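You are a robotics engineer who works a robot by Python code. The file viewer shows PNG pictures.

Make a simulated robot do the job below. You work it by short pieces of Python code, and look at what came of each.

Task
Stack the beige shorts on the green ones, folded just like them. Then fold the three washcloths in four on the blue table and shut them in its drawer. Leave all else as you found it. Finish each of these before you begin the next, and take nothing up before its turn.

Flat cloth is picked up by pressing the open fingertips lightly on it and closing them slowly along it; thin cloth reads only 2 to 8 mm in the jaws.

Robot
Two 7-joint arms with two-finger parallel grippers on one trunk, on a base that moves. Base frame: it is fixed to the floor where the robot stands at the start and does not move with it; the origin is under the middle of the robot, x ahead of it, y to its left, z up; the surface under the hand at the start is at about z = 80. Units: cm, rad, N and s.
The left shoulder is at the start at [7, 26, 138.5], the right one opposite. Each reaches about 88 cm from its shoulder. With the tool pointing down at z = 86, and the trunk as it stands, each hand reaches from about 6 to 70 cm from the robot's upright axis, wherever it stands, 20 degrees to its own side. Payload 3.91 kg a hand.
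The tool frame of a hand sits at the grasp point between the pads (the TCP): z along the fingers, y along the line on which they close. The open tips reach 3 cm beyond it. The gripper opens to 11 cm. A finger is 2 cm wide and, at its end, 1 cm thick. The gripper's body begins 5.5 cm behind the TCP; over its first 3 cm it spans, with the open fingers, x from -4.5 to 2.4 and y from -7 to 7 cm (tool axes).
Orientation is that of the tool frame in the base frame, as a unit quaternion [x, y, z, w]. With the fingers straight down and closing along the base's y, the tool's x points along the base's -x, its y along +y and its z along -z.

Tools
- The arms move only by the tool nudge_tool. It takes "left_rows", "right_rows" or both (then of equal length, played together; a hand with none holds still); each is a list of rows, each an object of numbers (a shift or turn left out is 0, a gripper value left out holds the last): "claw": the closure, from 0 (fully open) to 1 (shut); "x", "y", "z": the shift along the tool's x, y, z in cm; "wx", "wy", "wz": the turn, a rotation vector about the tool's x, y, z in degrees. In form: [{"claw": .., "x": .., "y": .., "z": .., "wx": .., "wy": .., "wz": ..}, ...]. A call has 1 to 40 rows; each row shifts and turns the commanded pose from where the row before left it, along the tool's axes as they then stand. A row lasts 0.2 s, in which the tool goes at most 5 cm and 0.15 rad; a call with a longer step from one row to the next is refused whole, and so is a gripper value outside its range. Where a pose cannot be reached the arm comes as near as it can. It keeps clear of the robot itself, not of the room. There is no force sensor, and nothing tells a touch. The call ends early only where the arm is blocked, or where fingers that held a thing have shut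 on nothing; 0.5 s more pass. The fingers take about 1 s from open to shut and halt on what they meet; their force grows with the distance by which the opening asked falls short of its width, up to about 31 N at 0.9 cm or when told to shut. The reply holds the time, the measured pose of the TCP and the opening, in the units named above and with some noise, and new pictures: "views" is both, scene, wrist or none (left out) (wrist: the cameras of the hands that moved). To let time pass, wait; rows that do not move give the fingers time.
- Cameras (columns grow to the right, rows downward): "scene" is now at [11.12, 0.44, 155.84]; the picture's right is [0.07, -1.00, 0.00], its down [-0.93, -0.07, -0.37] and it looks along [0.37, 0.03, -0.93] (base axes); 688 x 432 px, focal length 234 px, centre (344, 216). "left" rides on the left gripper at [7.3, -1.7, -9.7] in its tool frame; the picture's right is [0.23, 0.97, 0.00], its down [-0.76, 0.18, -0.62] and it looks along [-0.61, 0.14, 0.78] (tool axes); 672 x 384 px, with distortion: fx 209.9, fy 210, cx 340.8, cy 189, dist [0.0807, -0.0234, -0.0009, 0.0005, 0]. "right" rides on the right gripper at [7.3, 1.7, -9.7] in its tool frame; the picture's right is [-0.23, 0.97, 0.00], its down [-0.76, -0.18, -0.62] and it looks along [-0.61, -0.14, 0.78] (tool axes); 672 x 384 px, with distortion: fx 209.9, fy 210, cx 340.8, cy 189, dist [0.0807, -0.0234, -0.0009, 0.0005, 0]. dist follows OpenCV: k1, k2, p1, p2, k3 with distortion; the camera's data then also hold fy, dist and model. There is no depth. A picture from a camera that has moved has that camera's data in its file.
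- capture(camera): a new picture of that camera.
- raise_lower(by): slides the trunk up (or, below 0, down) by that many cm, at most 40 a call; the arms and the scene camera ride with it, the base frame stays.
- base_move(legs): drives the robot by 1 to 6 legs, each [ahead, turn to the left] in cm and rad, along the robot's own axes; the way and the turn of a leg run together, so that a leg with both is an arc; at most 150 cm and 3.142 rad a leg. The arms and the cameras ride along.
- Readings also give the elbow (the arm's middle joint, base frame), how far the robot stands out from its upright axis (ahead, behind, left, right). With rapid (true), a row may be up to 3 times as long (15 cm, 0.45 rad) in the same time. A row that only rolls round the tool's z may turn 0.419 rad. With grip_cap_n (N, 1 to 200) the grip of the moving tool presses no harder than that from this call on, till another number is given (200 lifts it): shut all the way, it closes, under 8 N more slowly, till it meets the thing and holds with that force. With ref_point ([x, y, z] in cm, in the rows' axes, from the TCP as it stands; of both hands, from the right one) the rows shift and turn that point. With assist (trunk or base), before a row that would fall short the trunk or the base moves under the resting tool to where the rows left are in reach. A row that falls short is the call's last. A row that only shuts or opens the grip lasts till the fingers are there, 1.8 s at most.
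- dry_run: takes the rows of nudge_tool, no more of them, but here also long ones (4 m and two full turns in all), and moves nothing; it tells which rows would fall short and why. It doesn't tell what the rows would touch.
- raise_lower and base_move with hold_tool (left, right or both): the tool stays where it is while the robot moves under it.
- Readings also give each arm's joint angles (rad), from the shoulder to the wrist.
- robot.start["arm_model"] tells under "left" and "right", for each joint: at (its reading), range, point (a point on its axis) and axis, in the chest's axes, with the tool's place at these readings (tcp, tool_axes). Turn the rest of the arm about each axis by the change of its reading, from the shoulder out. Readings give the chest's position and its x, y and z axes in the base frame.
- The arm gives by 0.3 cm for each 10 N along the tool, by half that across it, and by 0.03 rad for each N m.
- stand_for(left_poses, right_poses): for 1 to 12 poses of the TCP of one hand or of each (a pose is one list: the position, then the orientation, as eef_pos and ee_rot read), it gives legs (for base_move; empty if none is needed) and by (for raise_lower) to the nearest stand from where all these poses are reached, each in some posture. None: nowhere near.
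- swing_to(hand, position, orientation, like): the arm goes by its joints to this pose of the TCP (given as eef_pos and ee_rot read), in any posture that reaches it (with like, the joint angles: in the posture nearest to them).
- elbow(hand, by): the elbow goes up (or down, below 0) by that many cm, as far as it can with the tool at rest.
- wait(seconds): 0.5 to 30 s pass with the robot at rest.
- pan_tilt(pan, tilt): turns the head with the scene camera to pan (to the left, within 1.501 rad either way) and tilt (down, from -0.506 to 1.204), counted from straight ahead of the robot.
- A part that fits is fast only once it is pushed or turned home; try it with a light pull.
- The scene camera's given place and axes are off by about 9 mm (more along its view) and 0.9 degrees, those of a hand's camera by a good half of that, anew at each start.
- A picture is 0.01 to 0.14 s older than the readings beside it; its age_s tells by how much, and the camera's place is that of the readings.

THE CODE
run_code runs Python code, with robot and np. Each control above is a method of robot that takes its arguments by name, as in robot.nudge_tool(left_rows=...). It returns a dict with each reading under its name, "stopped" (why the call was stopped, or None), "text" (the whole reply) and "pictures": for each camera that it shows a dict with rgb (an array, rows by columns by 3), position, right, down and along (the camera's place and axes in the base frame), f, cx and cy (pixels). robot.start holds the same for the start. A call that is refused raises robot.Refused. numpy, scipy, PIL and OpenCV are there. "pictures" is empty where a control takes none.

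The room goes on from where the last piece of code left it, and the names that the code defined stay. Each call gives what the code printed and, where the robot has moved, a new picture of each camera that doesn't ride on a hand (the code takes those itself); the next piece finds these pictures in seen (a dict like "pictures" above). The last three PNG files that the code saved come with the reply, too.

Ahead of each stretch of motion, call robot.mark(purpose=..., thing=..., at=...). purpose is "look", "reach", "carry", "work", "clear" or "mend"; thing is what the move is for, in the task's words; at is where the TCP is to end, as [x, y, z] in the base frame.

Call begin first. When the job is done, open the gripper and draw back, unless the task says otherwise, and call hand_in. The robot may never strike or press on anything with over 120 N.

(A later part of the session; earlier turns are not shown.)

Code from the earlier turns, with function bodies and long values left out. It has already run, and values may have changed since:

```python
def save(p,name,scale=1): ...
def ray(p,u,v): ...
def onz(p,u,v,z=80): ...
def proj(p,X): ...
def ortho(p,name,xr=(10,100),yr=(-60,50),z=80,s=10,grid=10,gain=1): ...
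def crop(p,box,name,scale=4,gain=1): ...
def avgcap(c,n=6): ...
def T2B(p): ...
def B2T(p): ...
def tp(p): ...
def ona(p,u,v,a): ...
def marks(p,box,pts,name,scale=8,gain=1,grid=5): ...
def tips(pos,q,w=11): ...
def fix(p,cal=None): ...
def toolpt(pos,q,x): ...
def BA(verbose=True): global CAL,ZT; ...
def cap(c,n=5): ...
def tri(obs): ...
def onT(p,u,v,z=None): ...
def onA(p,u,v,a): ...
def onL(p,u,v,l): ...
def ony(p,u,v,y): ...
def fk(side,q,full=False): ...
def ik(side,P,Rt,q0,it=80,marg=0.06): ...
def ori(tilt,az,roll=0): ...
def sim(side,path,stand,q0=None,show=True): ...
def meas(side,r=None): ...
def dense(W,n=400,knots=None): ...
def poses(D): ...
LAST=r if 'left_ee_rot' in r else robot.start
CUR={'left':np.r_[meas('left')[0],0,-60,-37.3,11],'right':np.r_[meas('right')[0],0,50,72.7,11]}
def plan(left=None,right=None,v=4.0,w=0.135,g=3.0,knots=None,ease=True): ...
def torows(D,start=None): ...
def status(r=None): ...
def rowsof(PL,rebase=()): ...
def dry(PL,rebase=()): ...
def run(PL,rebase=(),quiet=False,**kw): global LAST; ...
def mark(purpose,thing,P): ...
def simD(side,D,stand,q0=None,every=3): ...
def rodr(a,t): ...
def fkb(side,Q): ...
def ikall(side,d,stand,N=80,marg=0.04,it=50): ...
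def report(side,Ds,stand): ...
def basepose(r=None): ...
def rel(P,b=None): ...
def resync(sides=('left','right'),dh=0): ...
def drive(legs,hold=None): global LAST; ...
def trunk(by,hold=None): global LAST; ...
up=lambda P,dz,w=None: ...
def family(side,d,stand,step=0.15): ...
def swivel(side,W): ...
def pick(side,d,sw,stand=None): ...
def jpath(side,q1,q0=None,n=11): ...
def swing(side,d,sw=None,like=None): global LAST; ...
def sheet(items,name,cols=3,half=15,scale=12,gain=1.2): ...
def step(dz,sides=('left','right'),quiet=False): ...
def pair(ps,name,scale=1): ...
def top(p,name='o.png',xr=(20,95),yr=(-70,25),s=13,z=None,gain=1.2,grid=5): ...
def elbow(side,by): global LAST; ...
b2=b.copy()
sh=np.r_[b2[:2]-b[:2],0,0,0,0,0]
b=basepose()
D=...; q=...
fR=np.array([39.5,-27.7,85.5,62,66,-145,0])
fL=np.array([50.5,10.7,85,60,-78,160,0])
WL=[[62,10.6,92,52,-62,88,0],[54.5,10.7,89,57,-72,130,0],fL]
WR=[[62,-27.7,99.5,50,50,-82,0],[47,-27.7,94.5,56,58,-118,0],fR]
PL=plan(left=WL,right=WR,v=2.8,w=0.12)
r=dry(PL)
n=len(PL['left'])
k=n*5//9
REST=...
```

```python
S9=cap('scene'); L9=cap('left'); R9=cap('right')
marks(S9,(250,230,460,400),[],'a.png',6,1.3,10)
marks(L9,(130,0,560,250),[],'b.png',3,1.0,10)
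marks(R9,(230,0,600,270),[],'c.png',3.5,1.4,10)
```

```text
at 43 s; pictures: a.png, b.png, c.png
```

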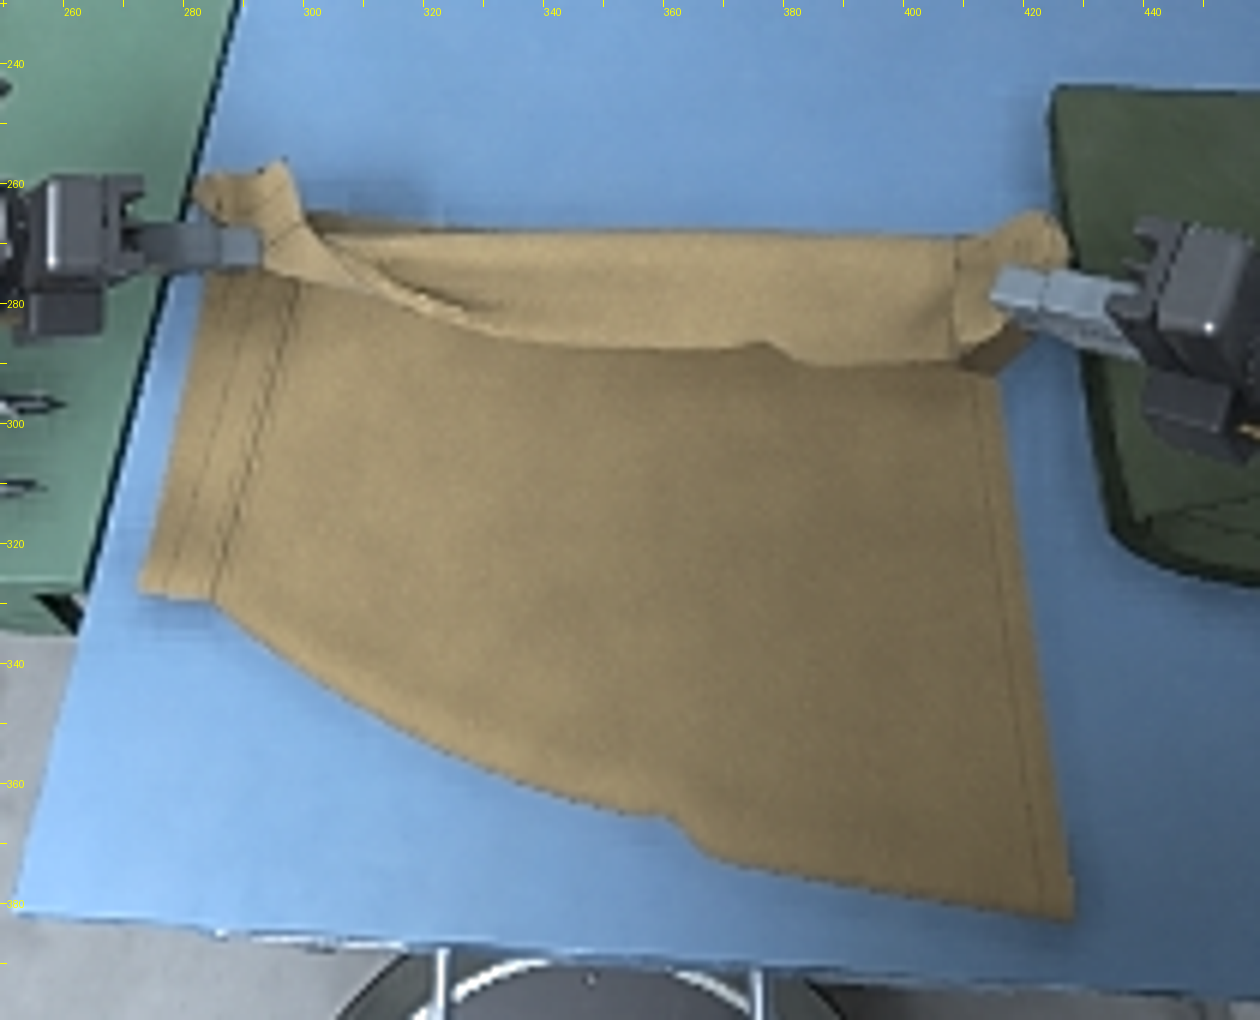

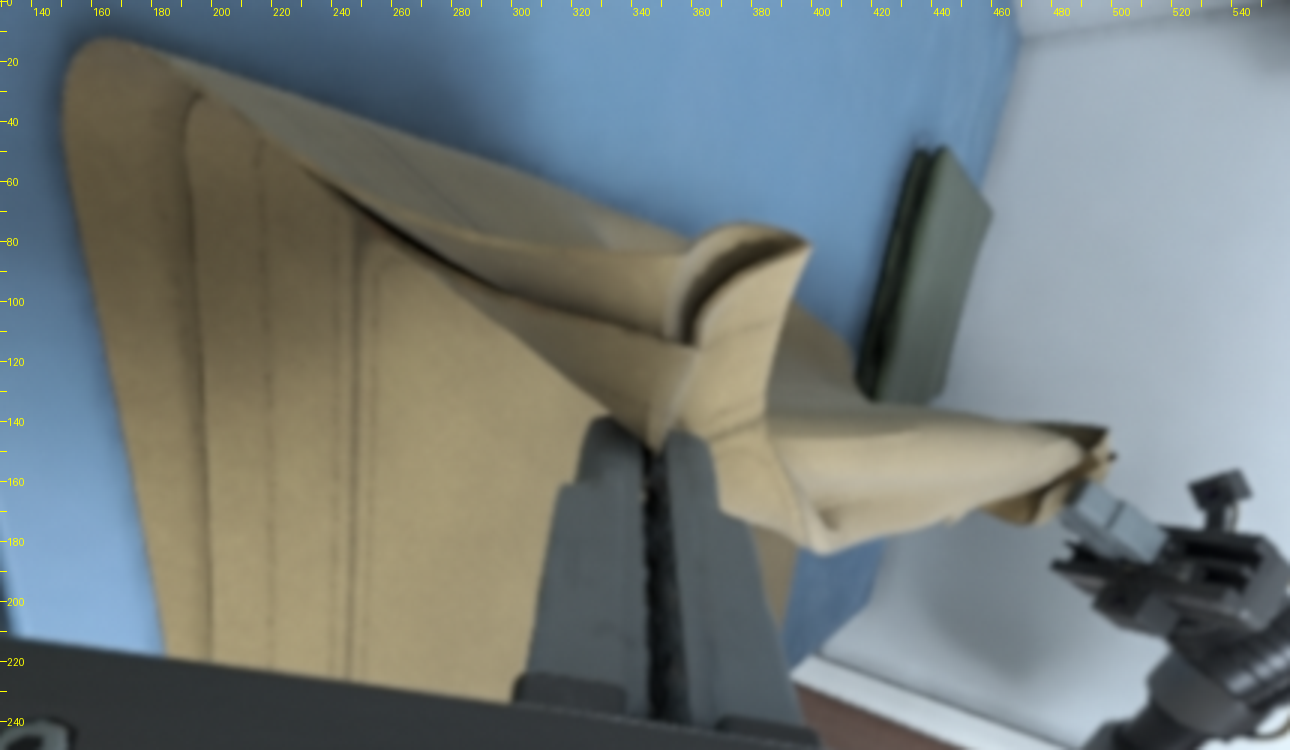

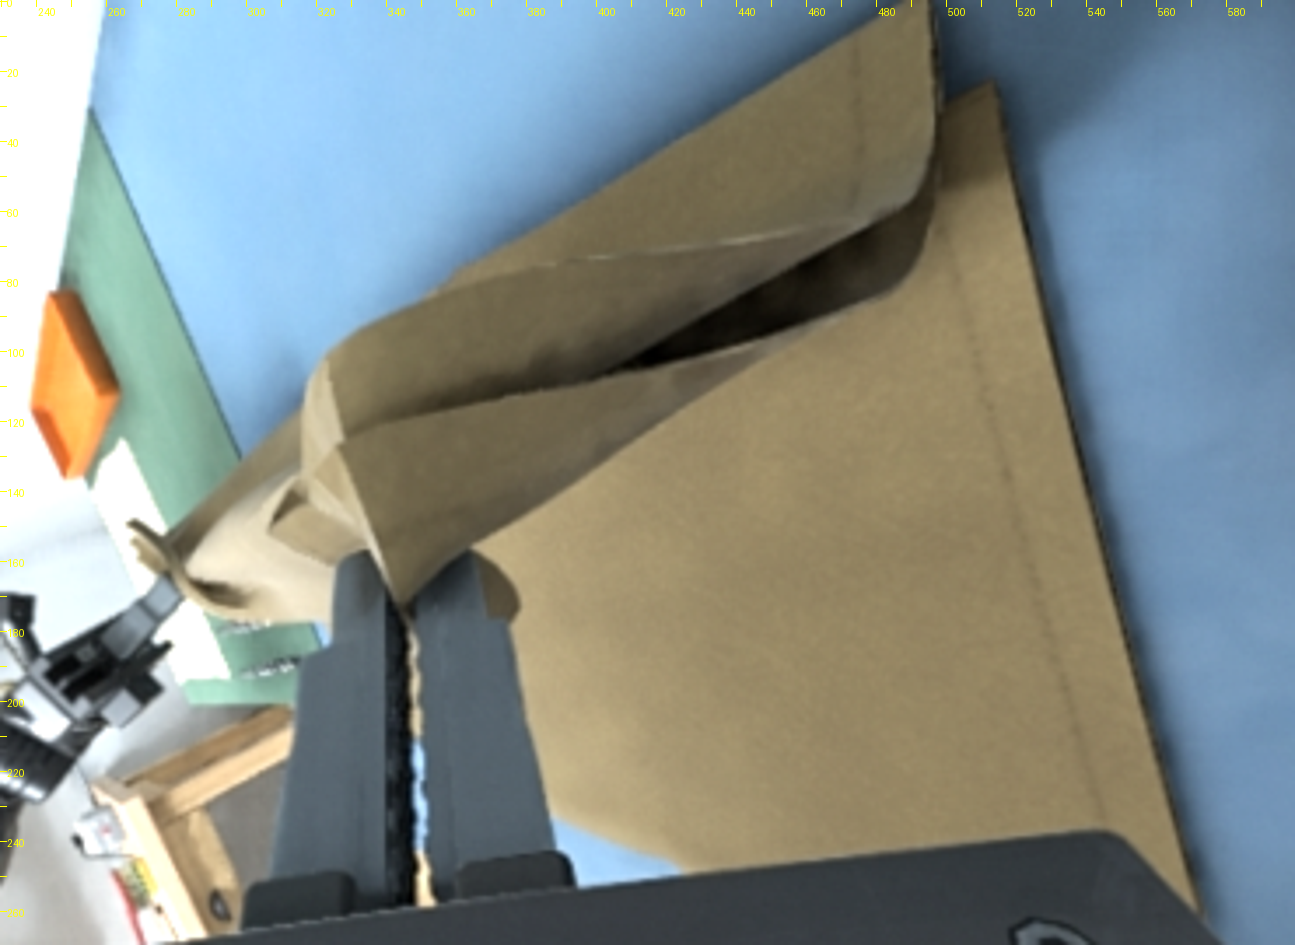

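```python
run(REST)
S10=cap('scene'); L10=cap('left',2); R10=cap('right',2)
top(S10,xr=(20,80),yr=(-50,30),s=16)
pair([L10,R10],'a.png')
```

```text
left tip [50.53 10.95 85.1 ] err [0.03 0.25 0.1 ] rot [ 0.6 -0.3  0.2] w 0.31 elb [ 31.  43. 119.] q [ 0.66  0.82 -1.6   1.4  -0.19  0.46 -2.23]
right tip [ 39.53 -27.63  85.69] err [0.03 0.07 0.19] rot [-0.3  0.4 -0.5] w 0.36 elb [  8. -55. 110.] q [-0.4   0.53 -0.11  1.73 -0.85  0.05 -2.48]
base [ 9.1 -9.5] 2.6 chest z 141.44 t 44.9 stopped None
at 45 s; pictures: scene, o.png, a.png
```

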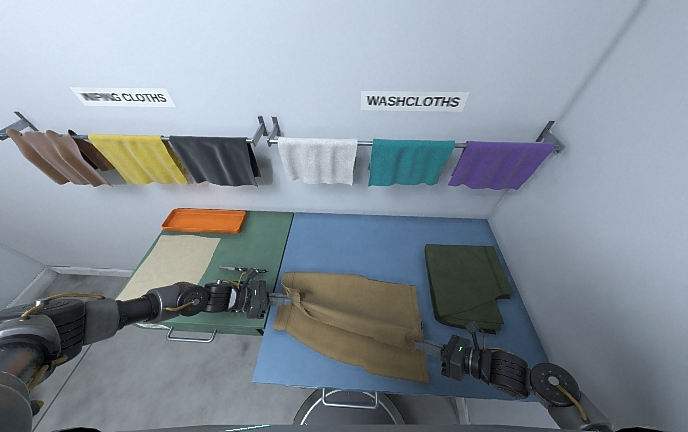

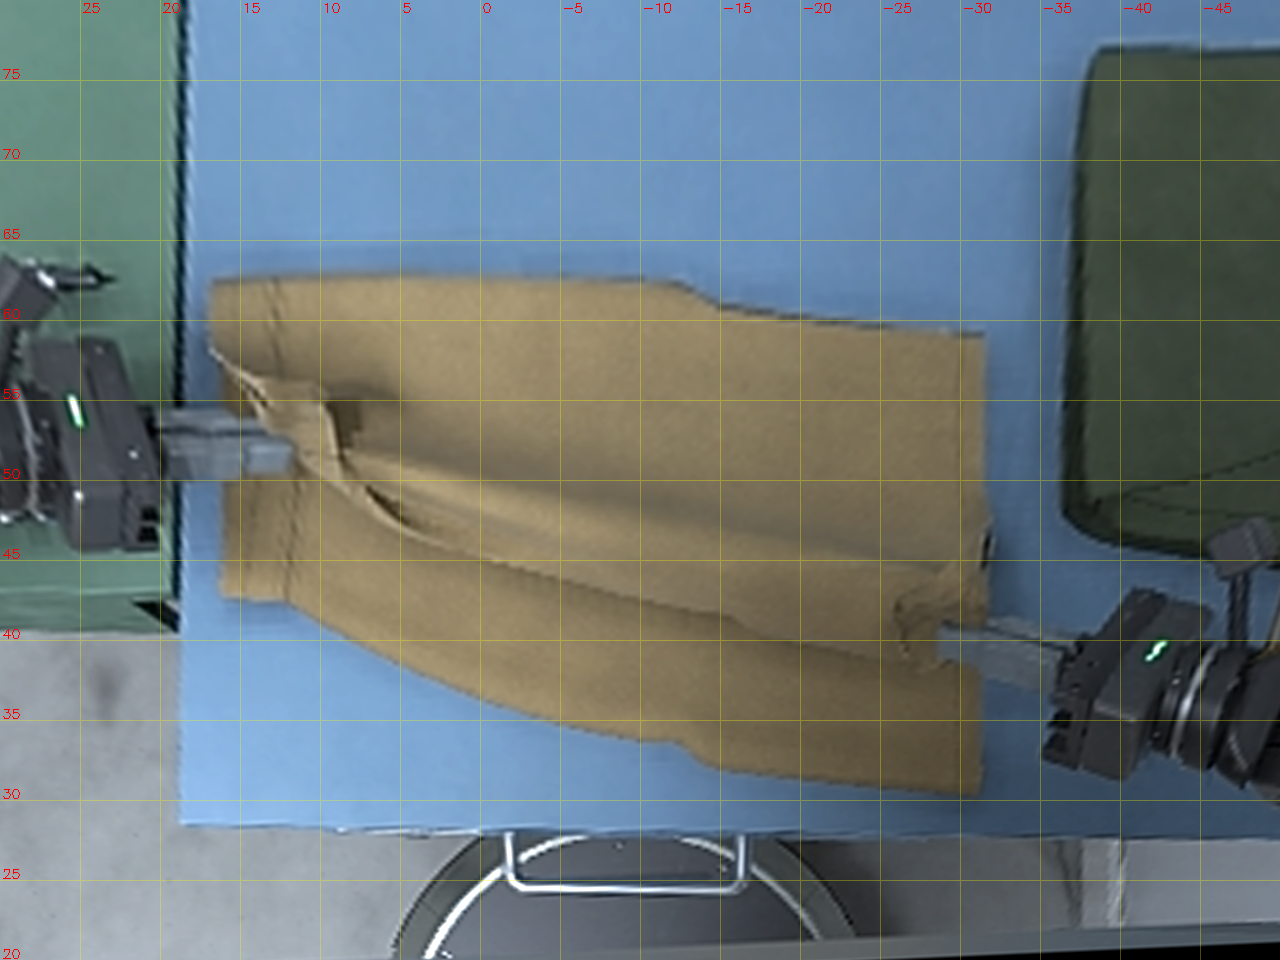

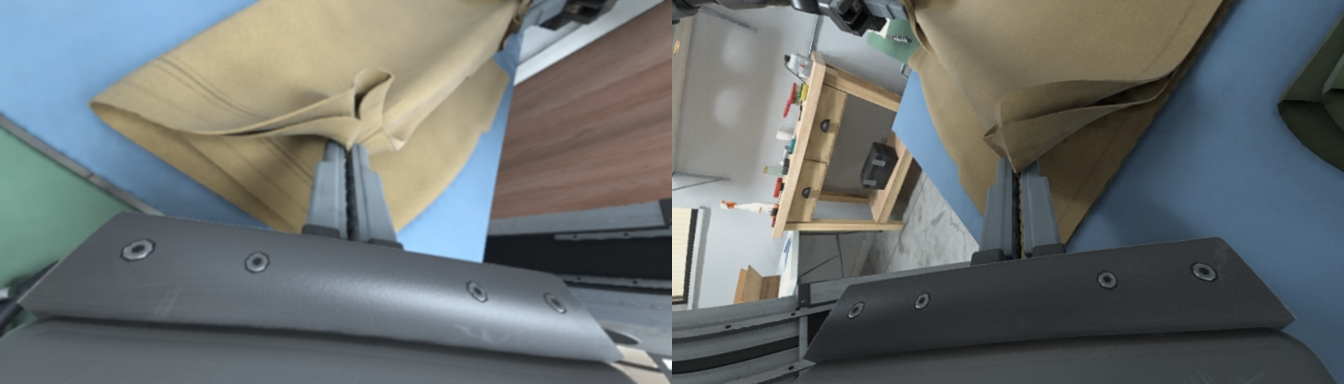

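```python
L10=cap('left'); R10=cap('right')
marks(S10,(250,250,460,400),[],'a.png',6,1.3,10)
marks(L10,(220,0,560,220),[],'b.png',4,1.0,10)
marks(R10,(200,0,520,240),[],'c.png',4,1.5,10)
```

```text
at 45 s; pictures: a.png, b.png, c.png
```

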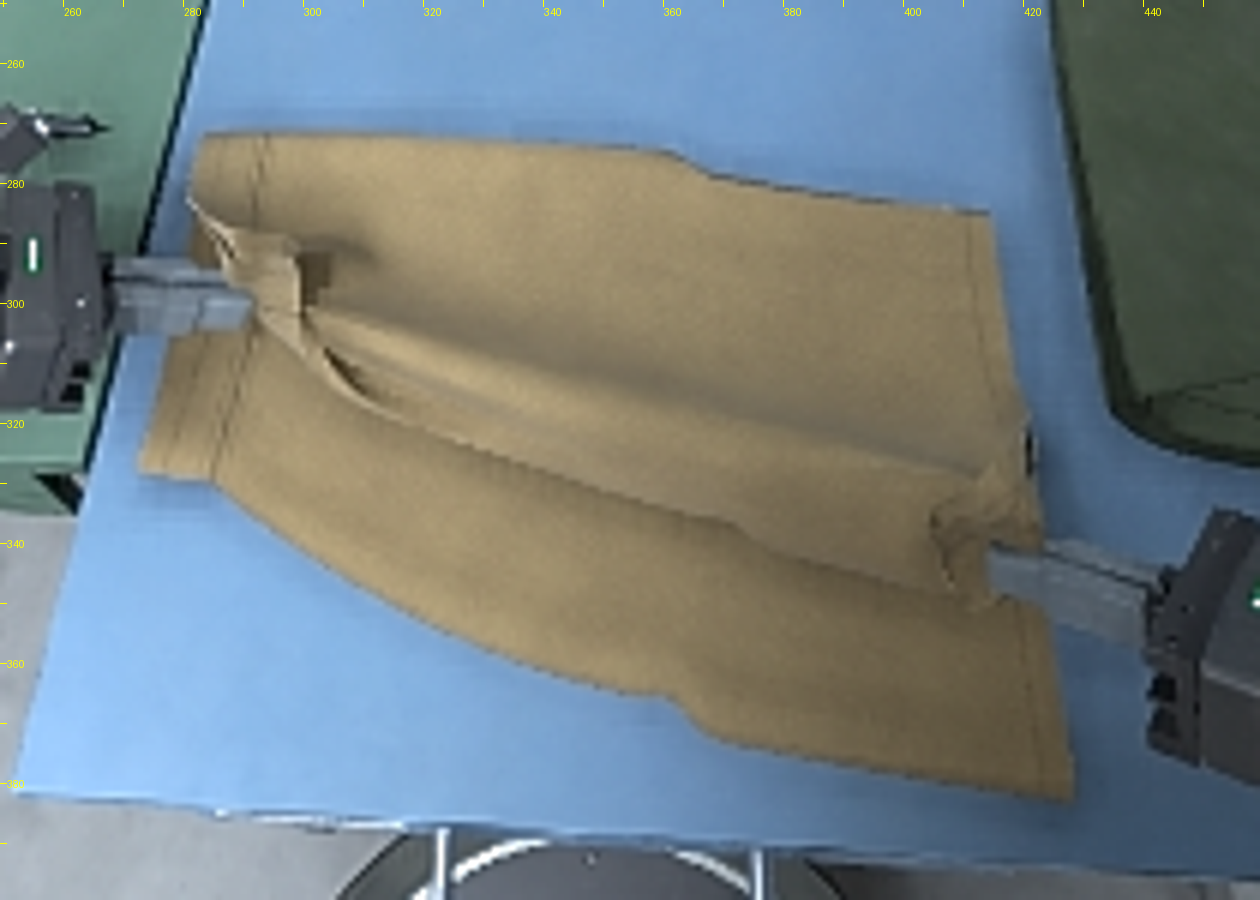

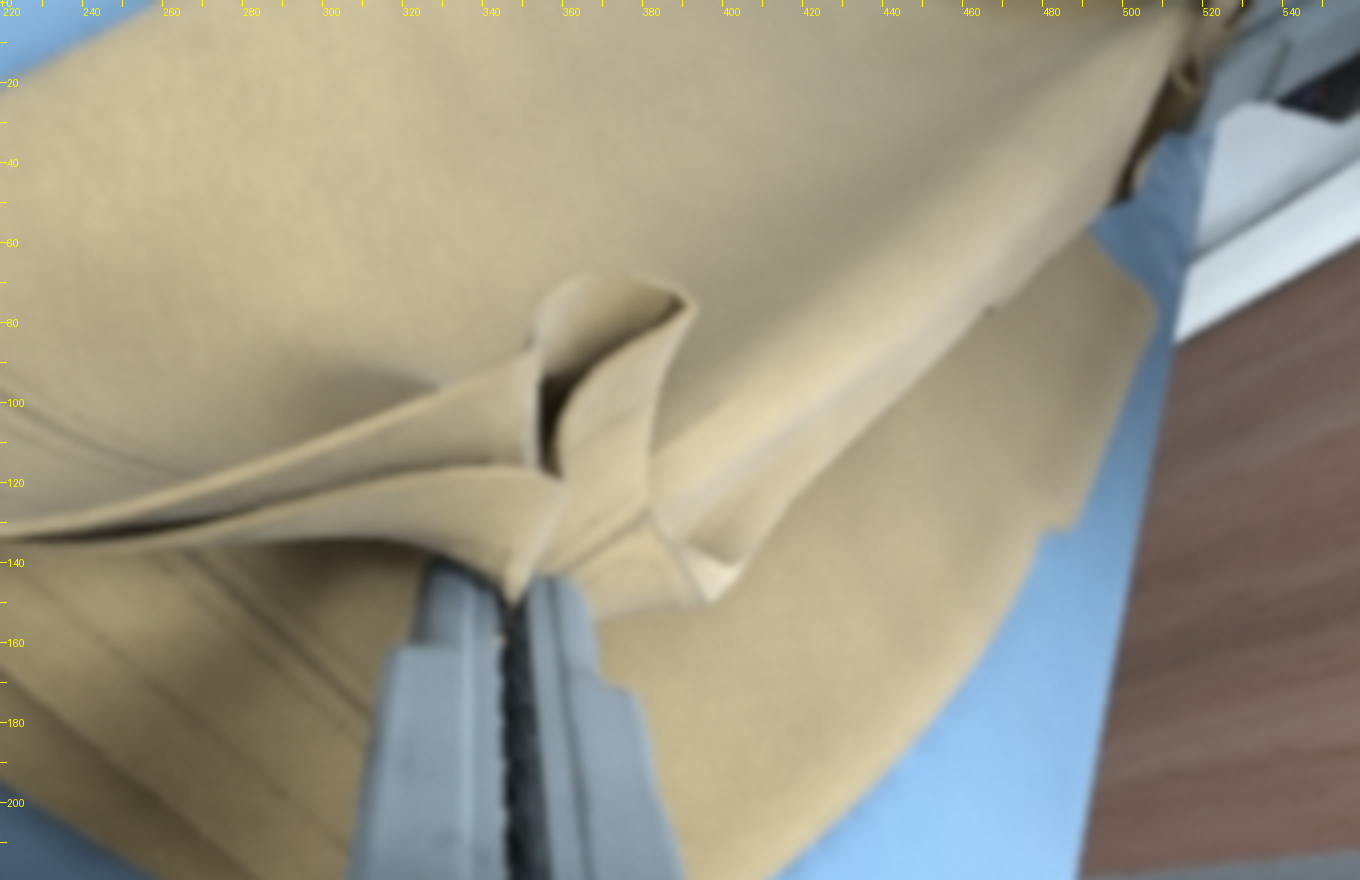

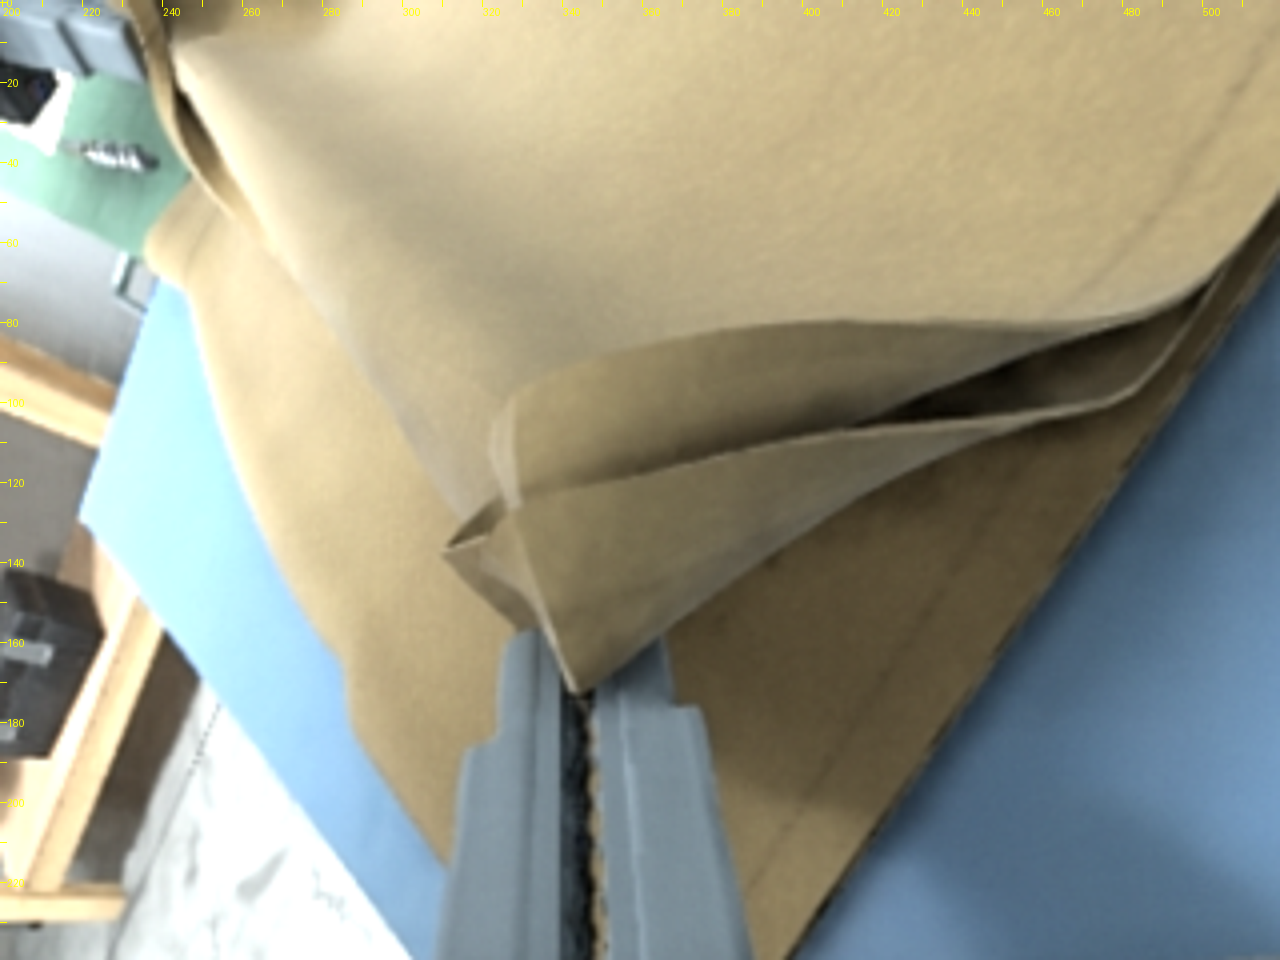

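```python
print('notch',B2T(tri([(S10,371,336.5),(L10,467,77)])))
print('notch S9',B2T(tri([(S9,377,286.5),(L9,447,171)])))
print('waist corner',B2T(tri([(S10,304,292),(L10,393,75)])))
print('hem corner',B2T(tri([(S10,404.5,336),(R10,310,136.5)])))
for z in (81,83,85,87): print(z,onT(S10,371,336.5,z).round(1),proj(fix(L10),onz(fix(S10),371,336.5,z)).round(0),proj(fix(R10),onz(fix(S10),371,336.5,z)).round(0))
```

```text
notch [ 41.19614223 -15.27229852  82.06919266]
notch S9 [ 52.55856397 -16.6108953   93.23886262]
waist corner [51.53682952  6.32474923 88.21310756]
hem corner [ 40.2608851  -24.50573475  87.20172773]
81 [ 41.4 -15.4  81. ] [459.  81.] [315. 117.]
83 [ 41.  -15.2  83. ] [475.  73.] [300. 113.]
85 [ 40.5 -15.   85. ] [493.  65.] [282. 109.]
87 [ 40.1 -14.9  87. ] [514.  56.] [262. 104.]
at 45 s; pictures: none, as the robot has not moved
```

```python
fR=np.array([35.8,-28,84.3,64,68,-165,0]); fL=np.array([47.6,11,84.2,62,-84,185,0])
PL=plan(left=[[48.6,10.9,85.3,61,-82,175,0],fL],right=[[37,-27.9,85.9,63,67,-157,0],fR],v=1.5,w=0.1); r=dry(PL)
if 'every row' in r['text']:
    run(PL)
    S11=cap('scene'); top(S11,xr=(20,80),yr=(-50,30),s=16); pair([cap('left',2),cap('right',2)],'a.png')
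```

```text
rows 7
every row is in reach
left tip [47.59 11.24 84.26] err [-0.01  0.24  0.06] rot [ 0.4 -0.3 -0. ] w 0.3 elb [ 32.  43. 120.] q [ 0.71  0.81 -1.74  1.35 -0.13  0.59 -2.7 ]
right tip [ 35.83 -27.95  84.54] err [0.03 0.05 0.24] rot [-0.4  0.  -0.5] w 0.36 elb [  6. -56. 111.] q [-0.45  0.57 -0.17  1.68 -0.8   0.17 -2.91]
base [ 9.1 -9.5] 2.6 chest z 141.45 t 47.2 stopped None
at 48 s; pictures: scene, o.png, a.png
```

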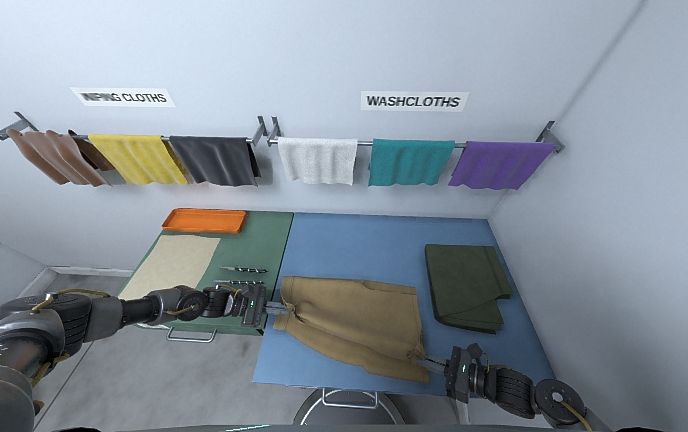

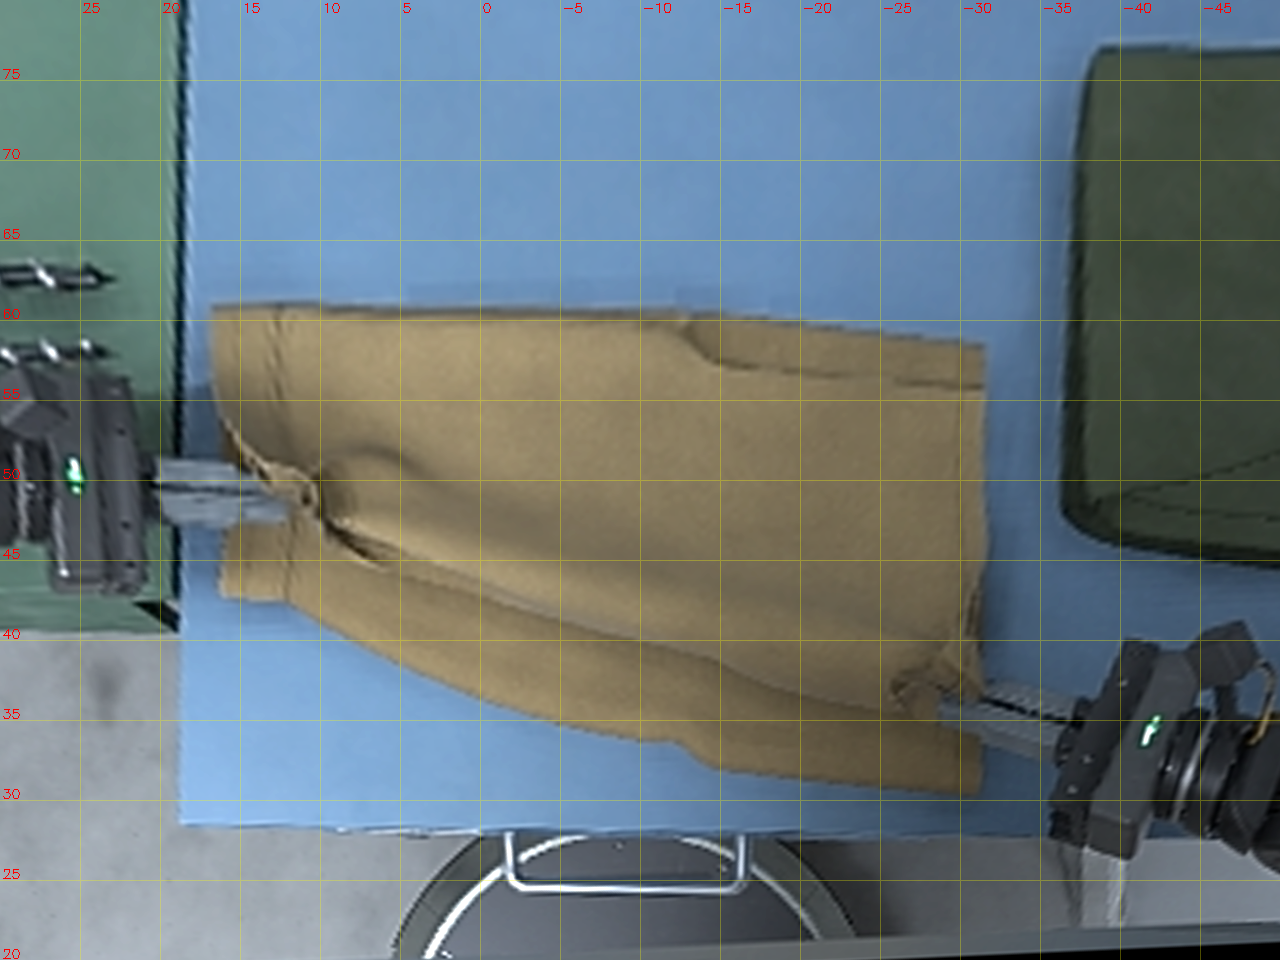

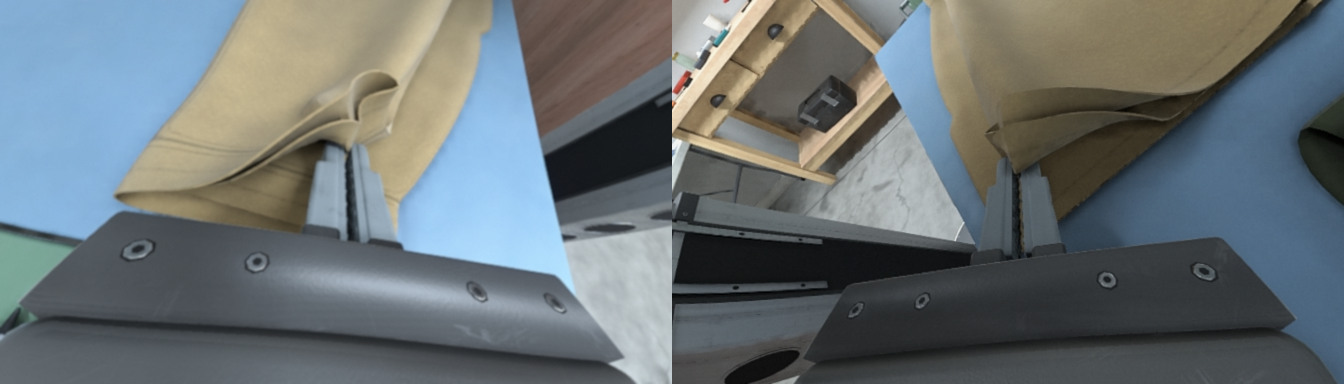

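```python
L11=cap('left'); R11=cap('right')
marks(S11,(260,260,450,400),[],'a.png',7,1.3,10)
marks(L11,(300,0,520,180),[],'b.png',5.5,1.0,10)
marks(R11,(230,0,420,200),[],'c.png',5,1.5,10)
```

```text
at 48 s; pictures: a.png, b.png, c.png
```

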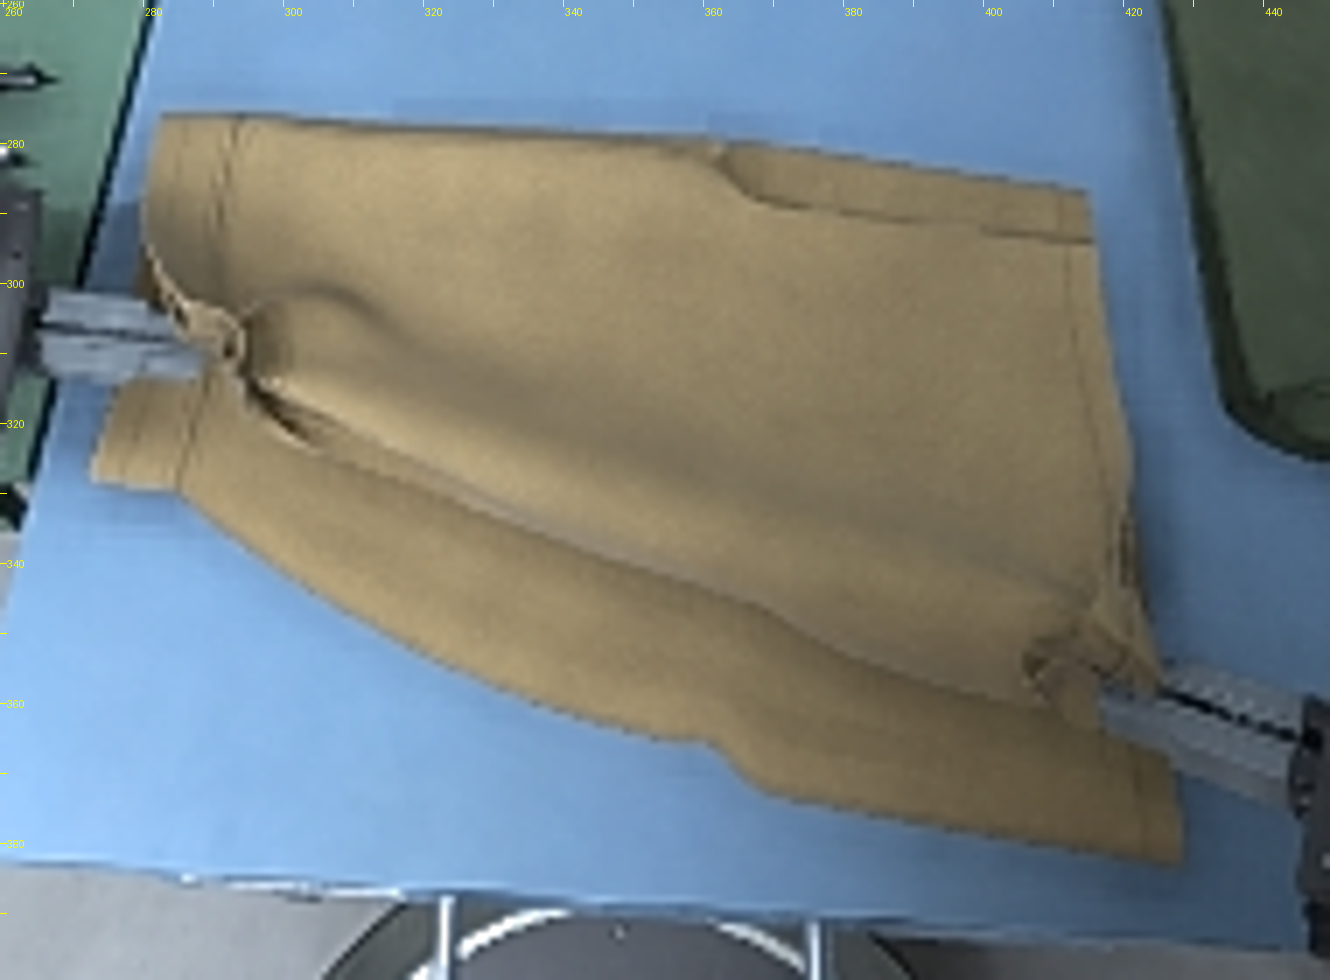

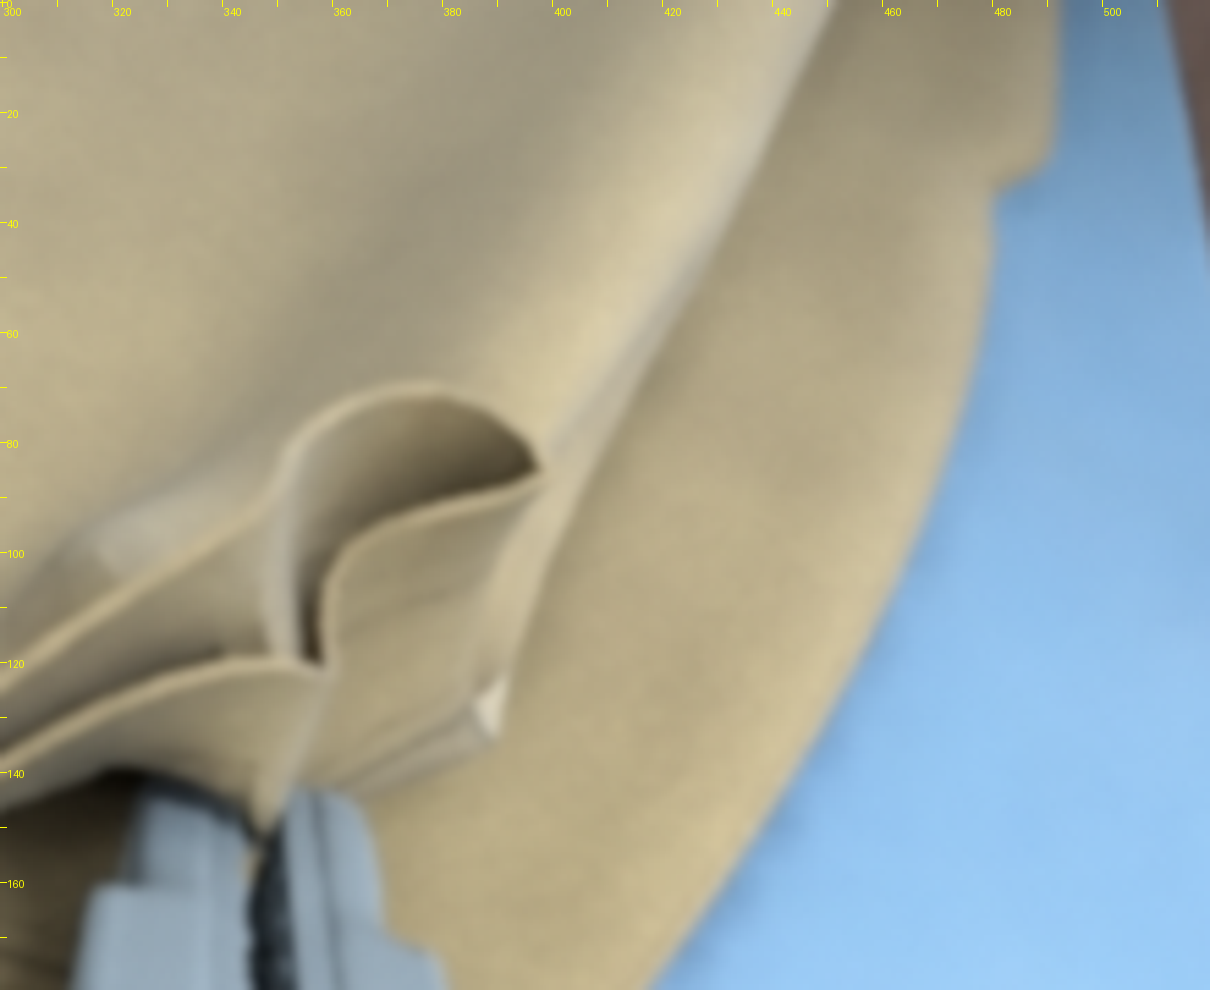

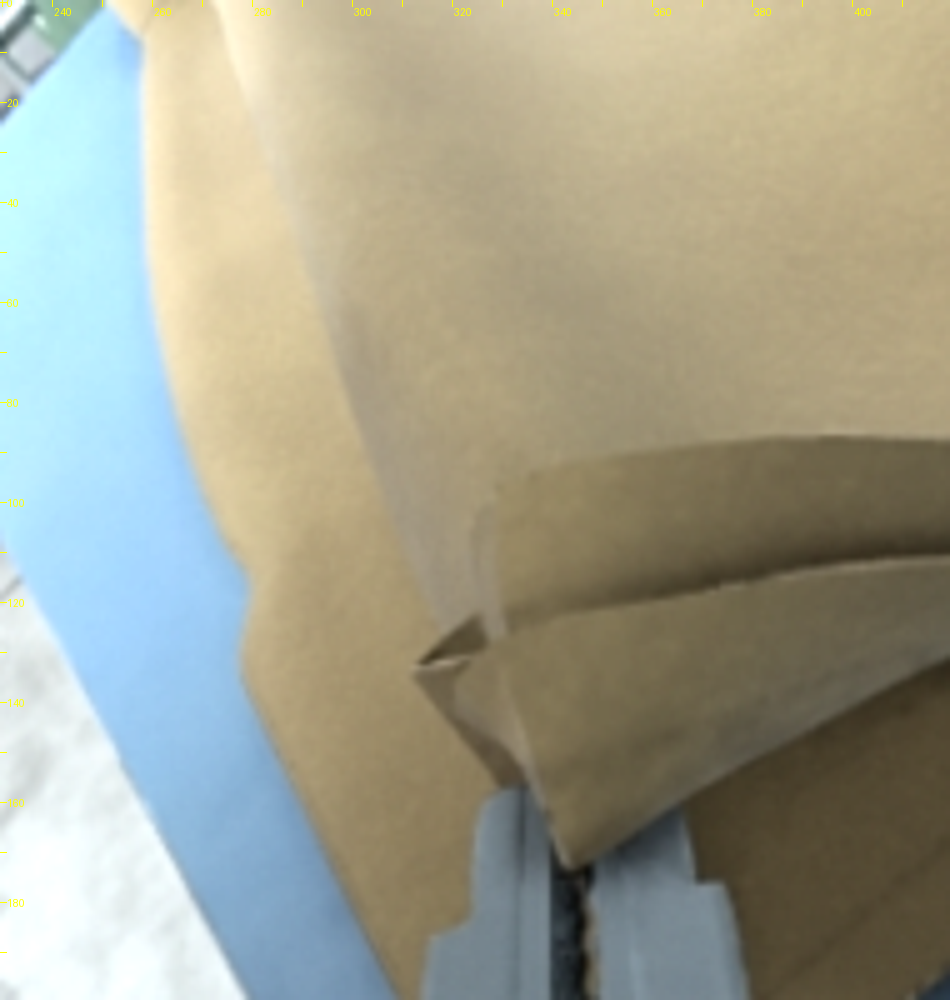

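```python
PL=plan(left=[[49.8,11,84.0,62,-84,185,0],[51.0,11.2,82.5,60,-84,183,0]],right=[[38.3,-28,84.1,63,68,-166,0],[39.6,-28.2,82.6,60,68,-168,0]],v=1.2,w=0.1); r=dry(PL)
if 'every row' in r['text']:
    run(PL)
    S12=cap('scene'); top(S12,xr=(20,80),yr=(-50,30),s=16); pair([cap('left',2),cap('right',2)],'a.png')
```

```text
rows 5
every row is in reach
left tip [51.02 11.42 82.59] err [0.02 0.22 0.09] rot [ 0.3 -0.1 -0. ] w 0.31 elb [ 34.  40. 119.] q [ 0.74  0.72 -1.74  1.19 -0.18  0.64 -2.66]
right tip [ 39.6  -28.17  82.78] err [-0.    0.03  0.18] rot [-0.3  0.4 -0.4] w 0.36 elb [ 10. -56. 110.] q [-0.33  0.57 -0.22  1.62 -0.81  0.09 -2.91]
base [ 9.1 -9.5] 2.6 chest z 141.45 t 49.4 stopped None
at 49 s; pictures: scene, o.png, a.png
```

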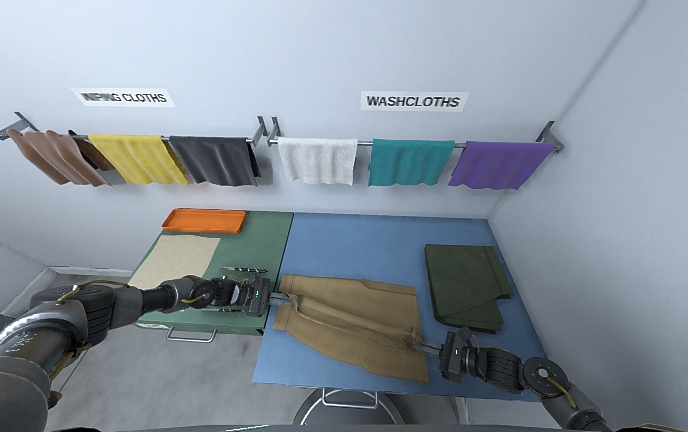

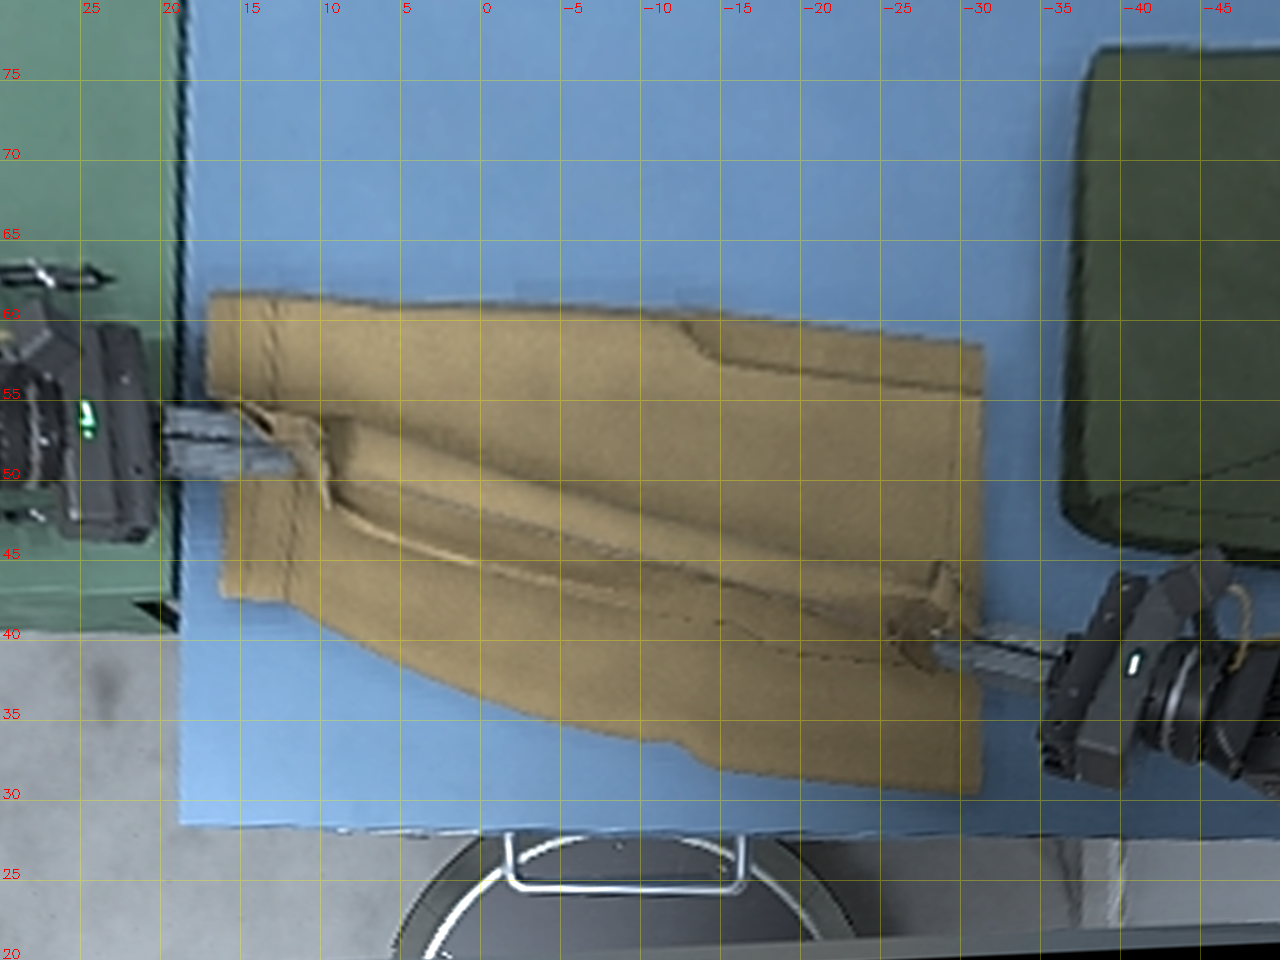

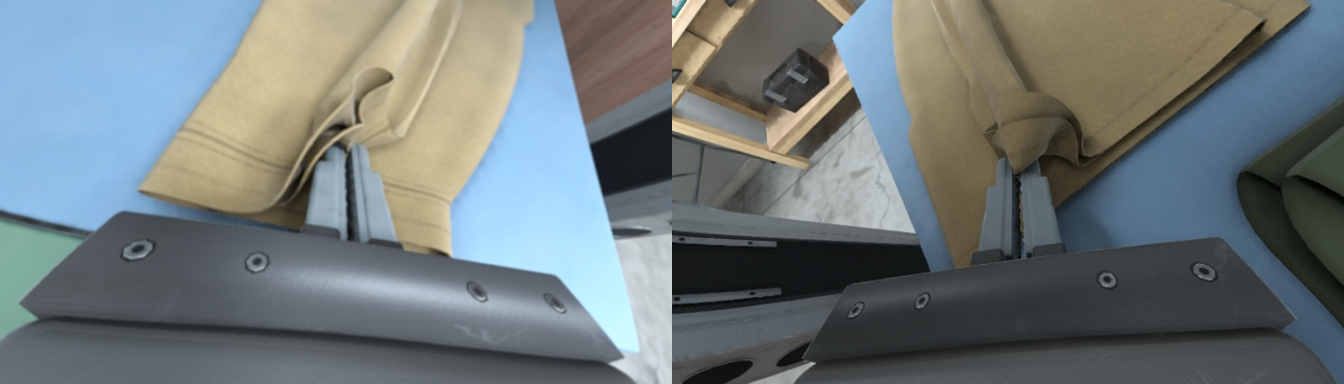

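```python
run(plan(left=[[48.3,11.2,82.5,60,-84,182,0]],right=[[36.8,-28.2,82.6,60,68,-170,0]],v=1.5),quiet=True)
S13a=cap('scene',1)
oL=[46,21,86,58,-84,180,6]; oR=[32.5,-37,86,58,68,-170,6]
mark('clear','beige shorts',oR)
PL=plan(left=[[47.3,11.6,82.5,60,-84,181,5.5],[45.5,15,83.2,60,-84,180,6],oL],right=[[35.6,-28.6,82.6,60,68,-170,5.5],[33,-32,83.2,60,68,-170,6],oR],v=1.8,g=1.5)
run(PL)
S13=cap('scene'); top(S13,xr=(20,80),yr=(-50,30),s=16); pair([cap('left',2),cap('right',2)],'a.png')
```

```text
STOPPED clock: 52.9
left_eef_pos: [33.71, 36.83, 86.02]
left_ee_rot: [0.75, -0.443, 0.424, 0.248]
left_width: 5.82
left_joint angles: [0.714, 0.929, -1.754, 1.353, -0.169, 0.654, -2.672]
left_elbow: [9.3, 53.5, 122.1]
right_eef_pos: [43.26, -21.44, 86.26]
right_ee_rot: [0.665, 0.561, 0.316, -0.377]
right_width: 5.81
right_joint angles: [-0.564, 0.75, -0.201, 1.726, -0.668, 0.243, -2.937]
right_elbow: [28.7, -54.4, 116.1]
left joints allow a turn about the tool's z of: [0.698, -6.283]
right joints allow a turn about the tool's z of: [6.109, -0.175]
trunk travel left (down, up): [-92.4, 1.6]
robot x, y, heading: [12.03, -5.29, 0.441]
stands out: [43.0, 28.0, 62.0, 59.0]
chest position: [11.7, -5.34, 141.44]
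chest axes: [[0.9046, 0.4263, -0.0007], [-0.4263, 0.9046, -0.002], [-0.0002, 0.0021, 1.0]]
head pan, tilt: [0.0, 0.881]
stopped in row 11 (right hand): the arm was blocked; the commanded pose is now the measured one
left tip [45.59 18.43 84.47] err [-0.41 -2.57 -1.53] rot [-0.8 -0.3  0.3] w 5.82 elb [ 29.  46. 122.] q [ 0.71  0.93 -1.75  1.35 -0.17  0.65 -2.67]
right tip [ 32.63 -34.09  84.71] err [ 0.13  2.91 -1.29] rot [ 0.9 -0.5 -0.4] w 5.81 elb [  5. -61. 116.] q [-0.56  0.75 -0.2   1.73 -0.67  0.24 -2.94]
base [ 9.1 -9.5] 2.6 chest z 141.44 t 52.9 stopped stopped in row 11 (right hand): the arm was blocked; the commanded pose is now the measured one
at 53 s; pictures: scene, o.png, a.png
```

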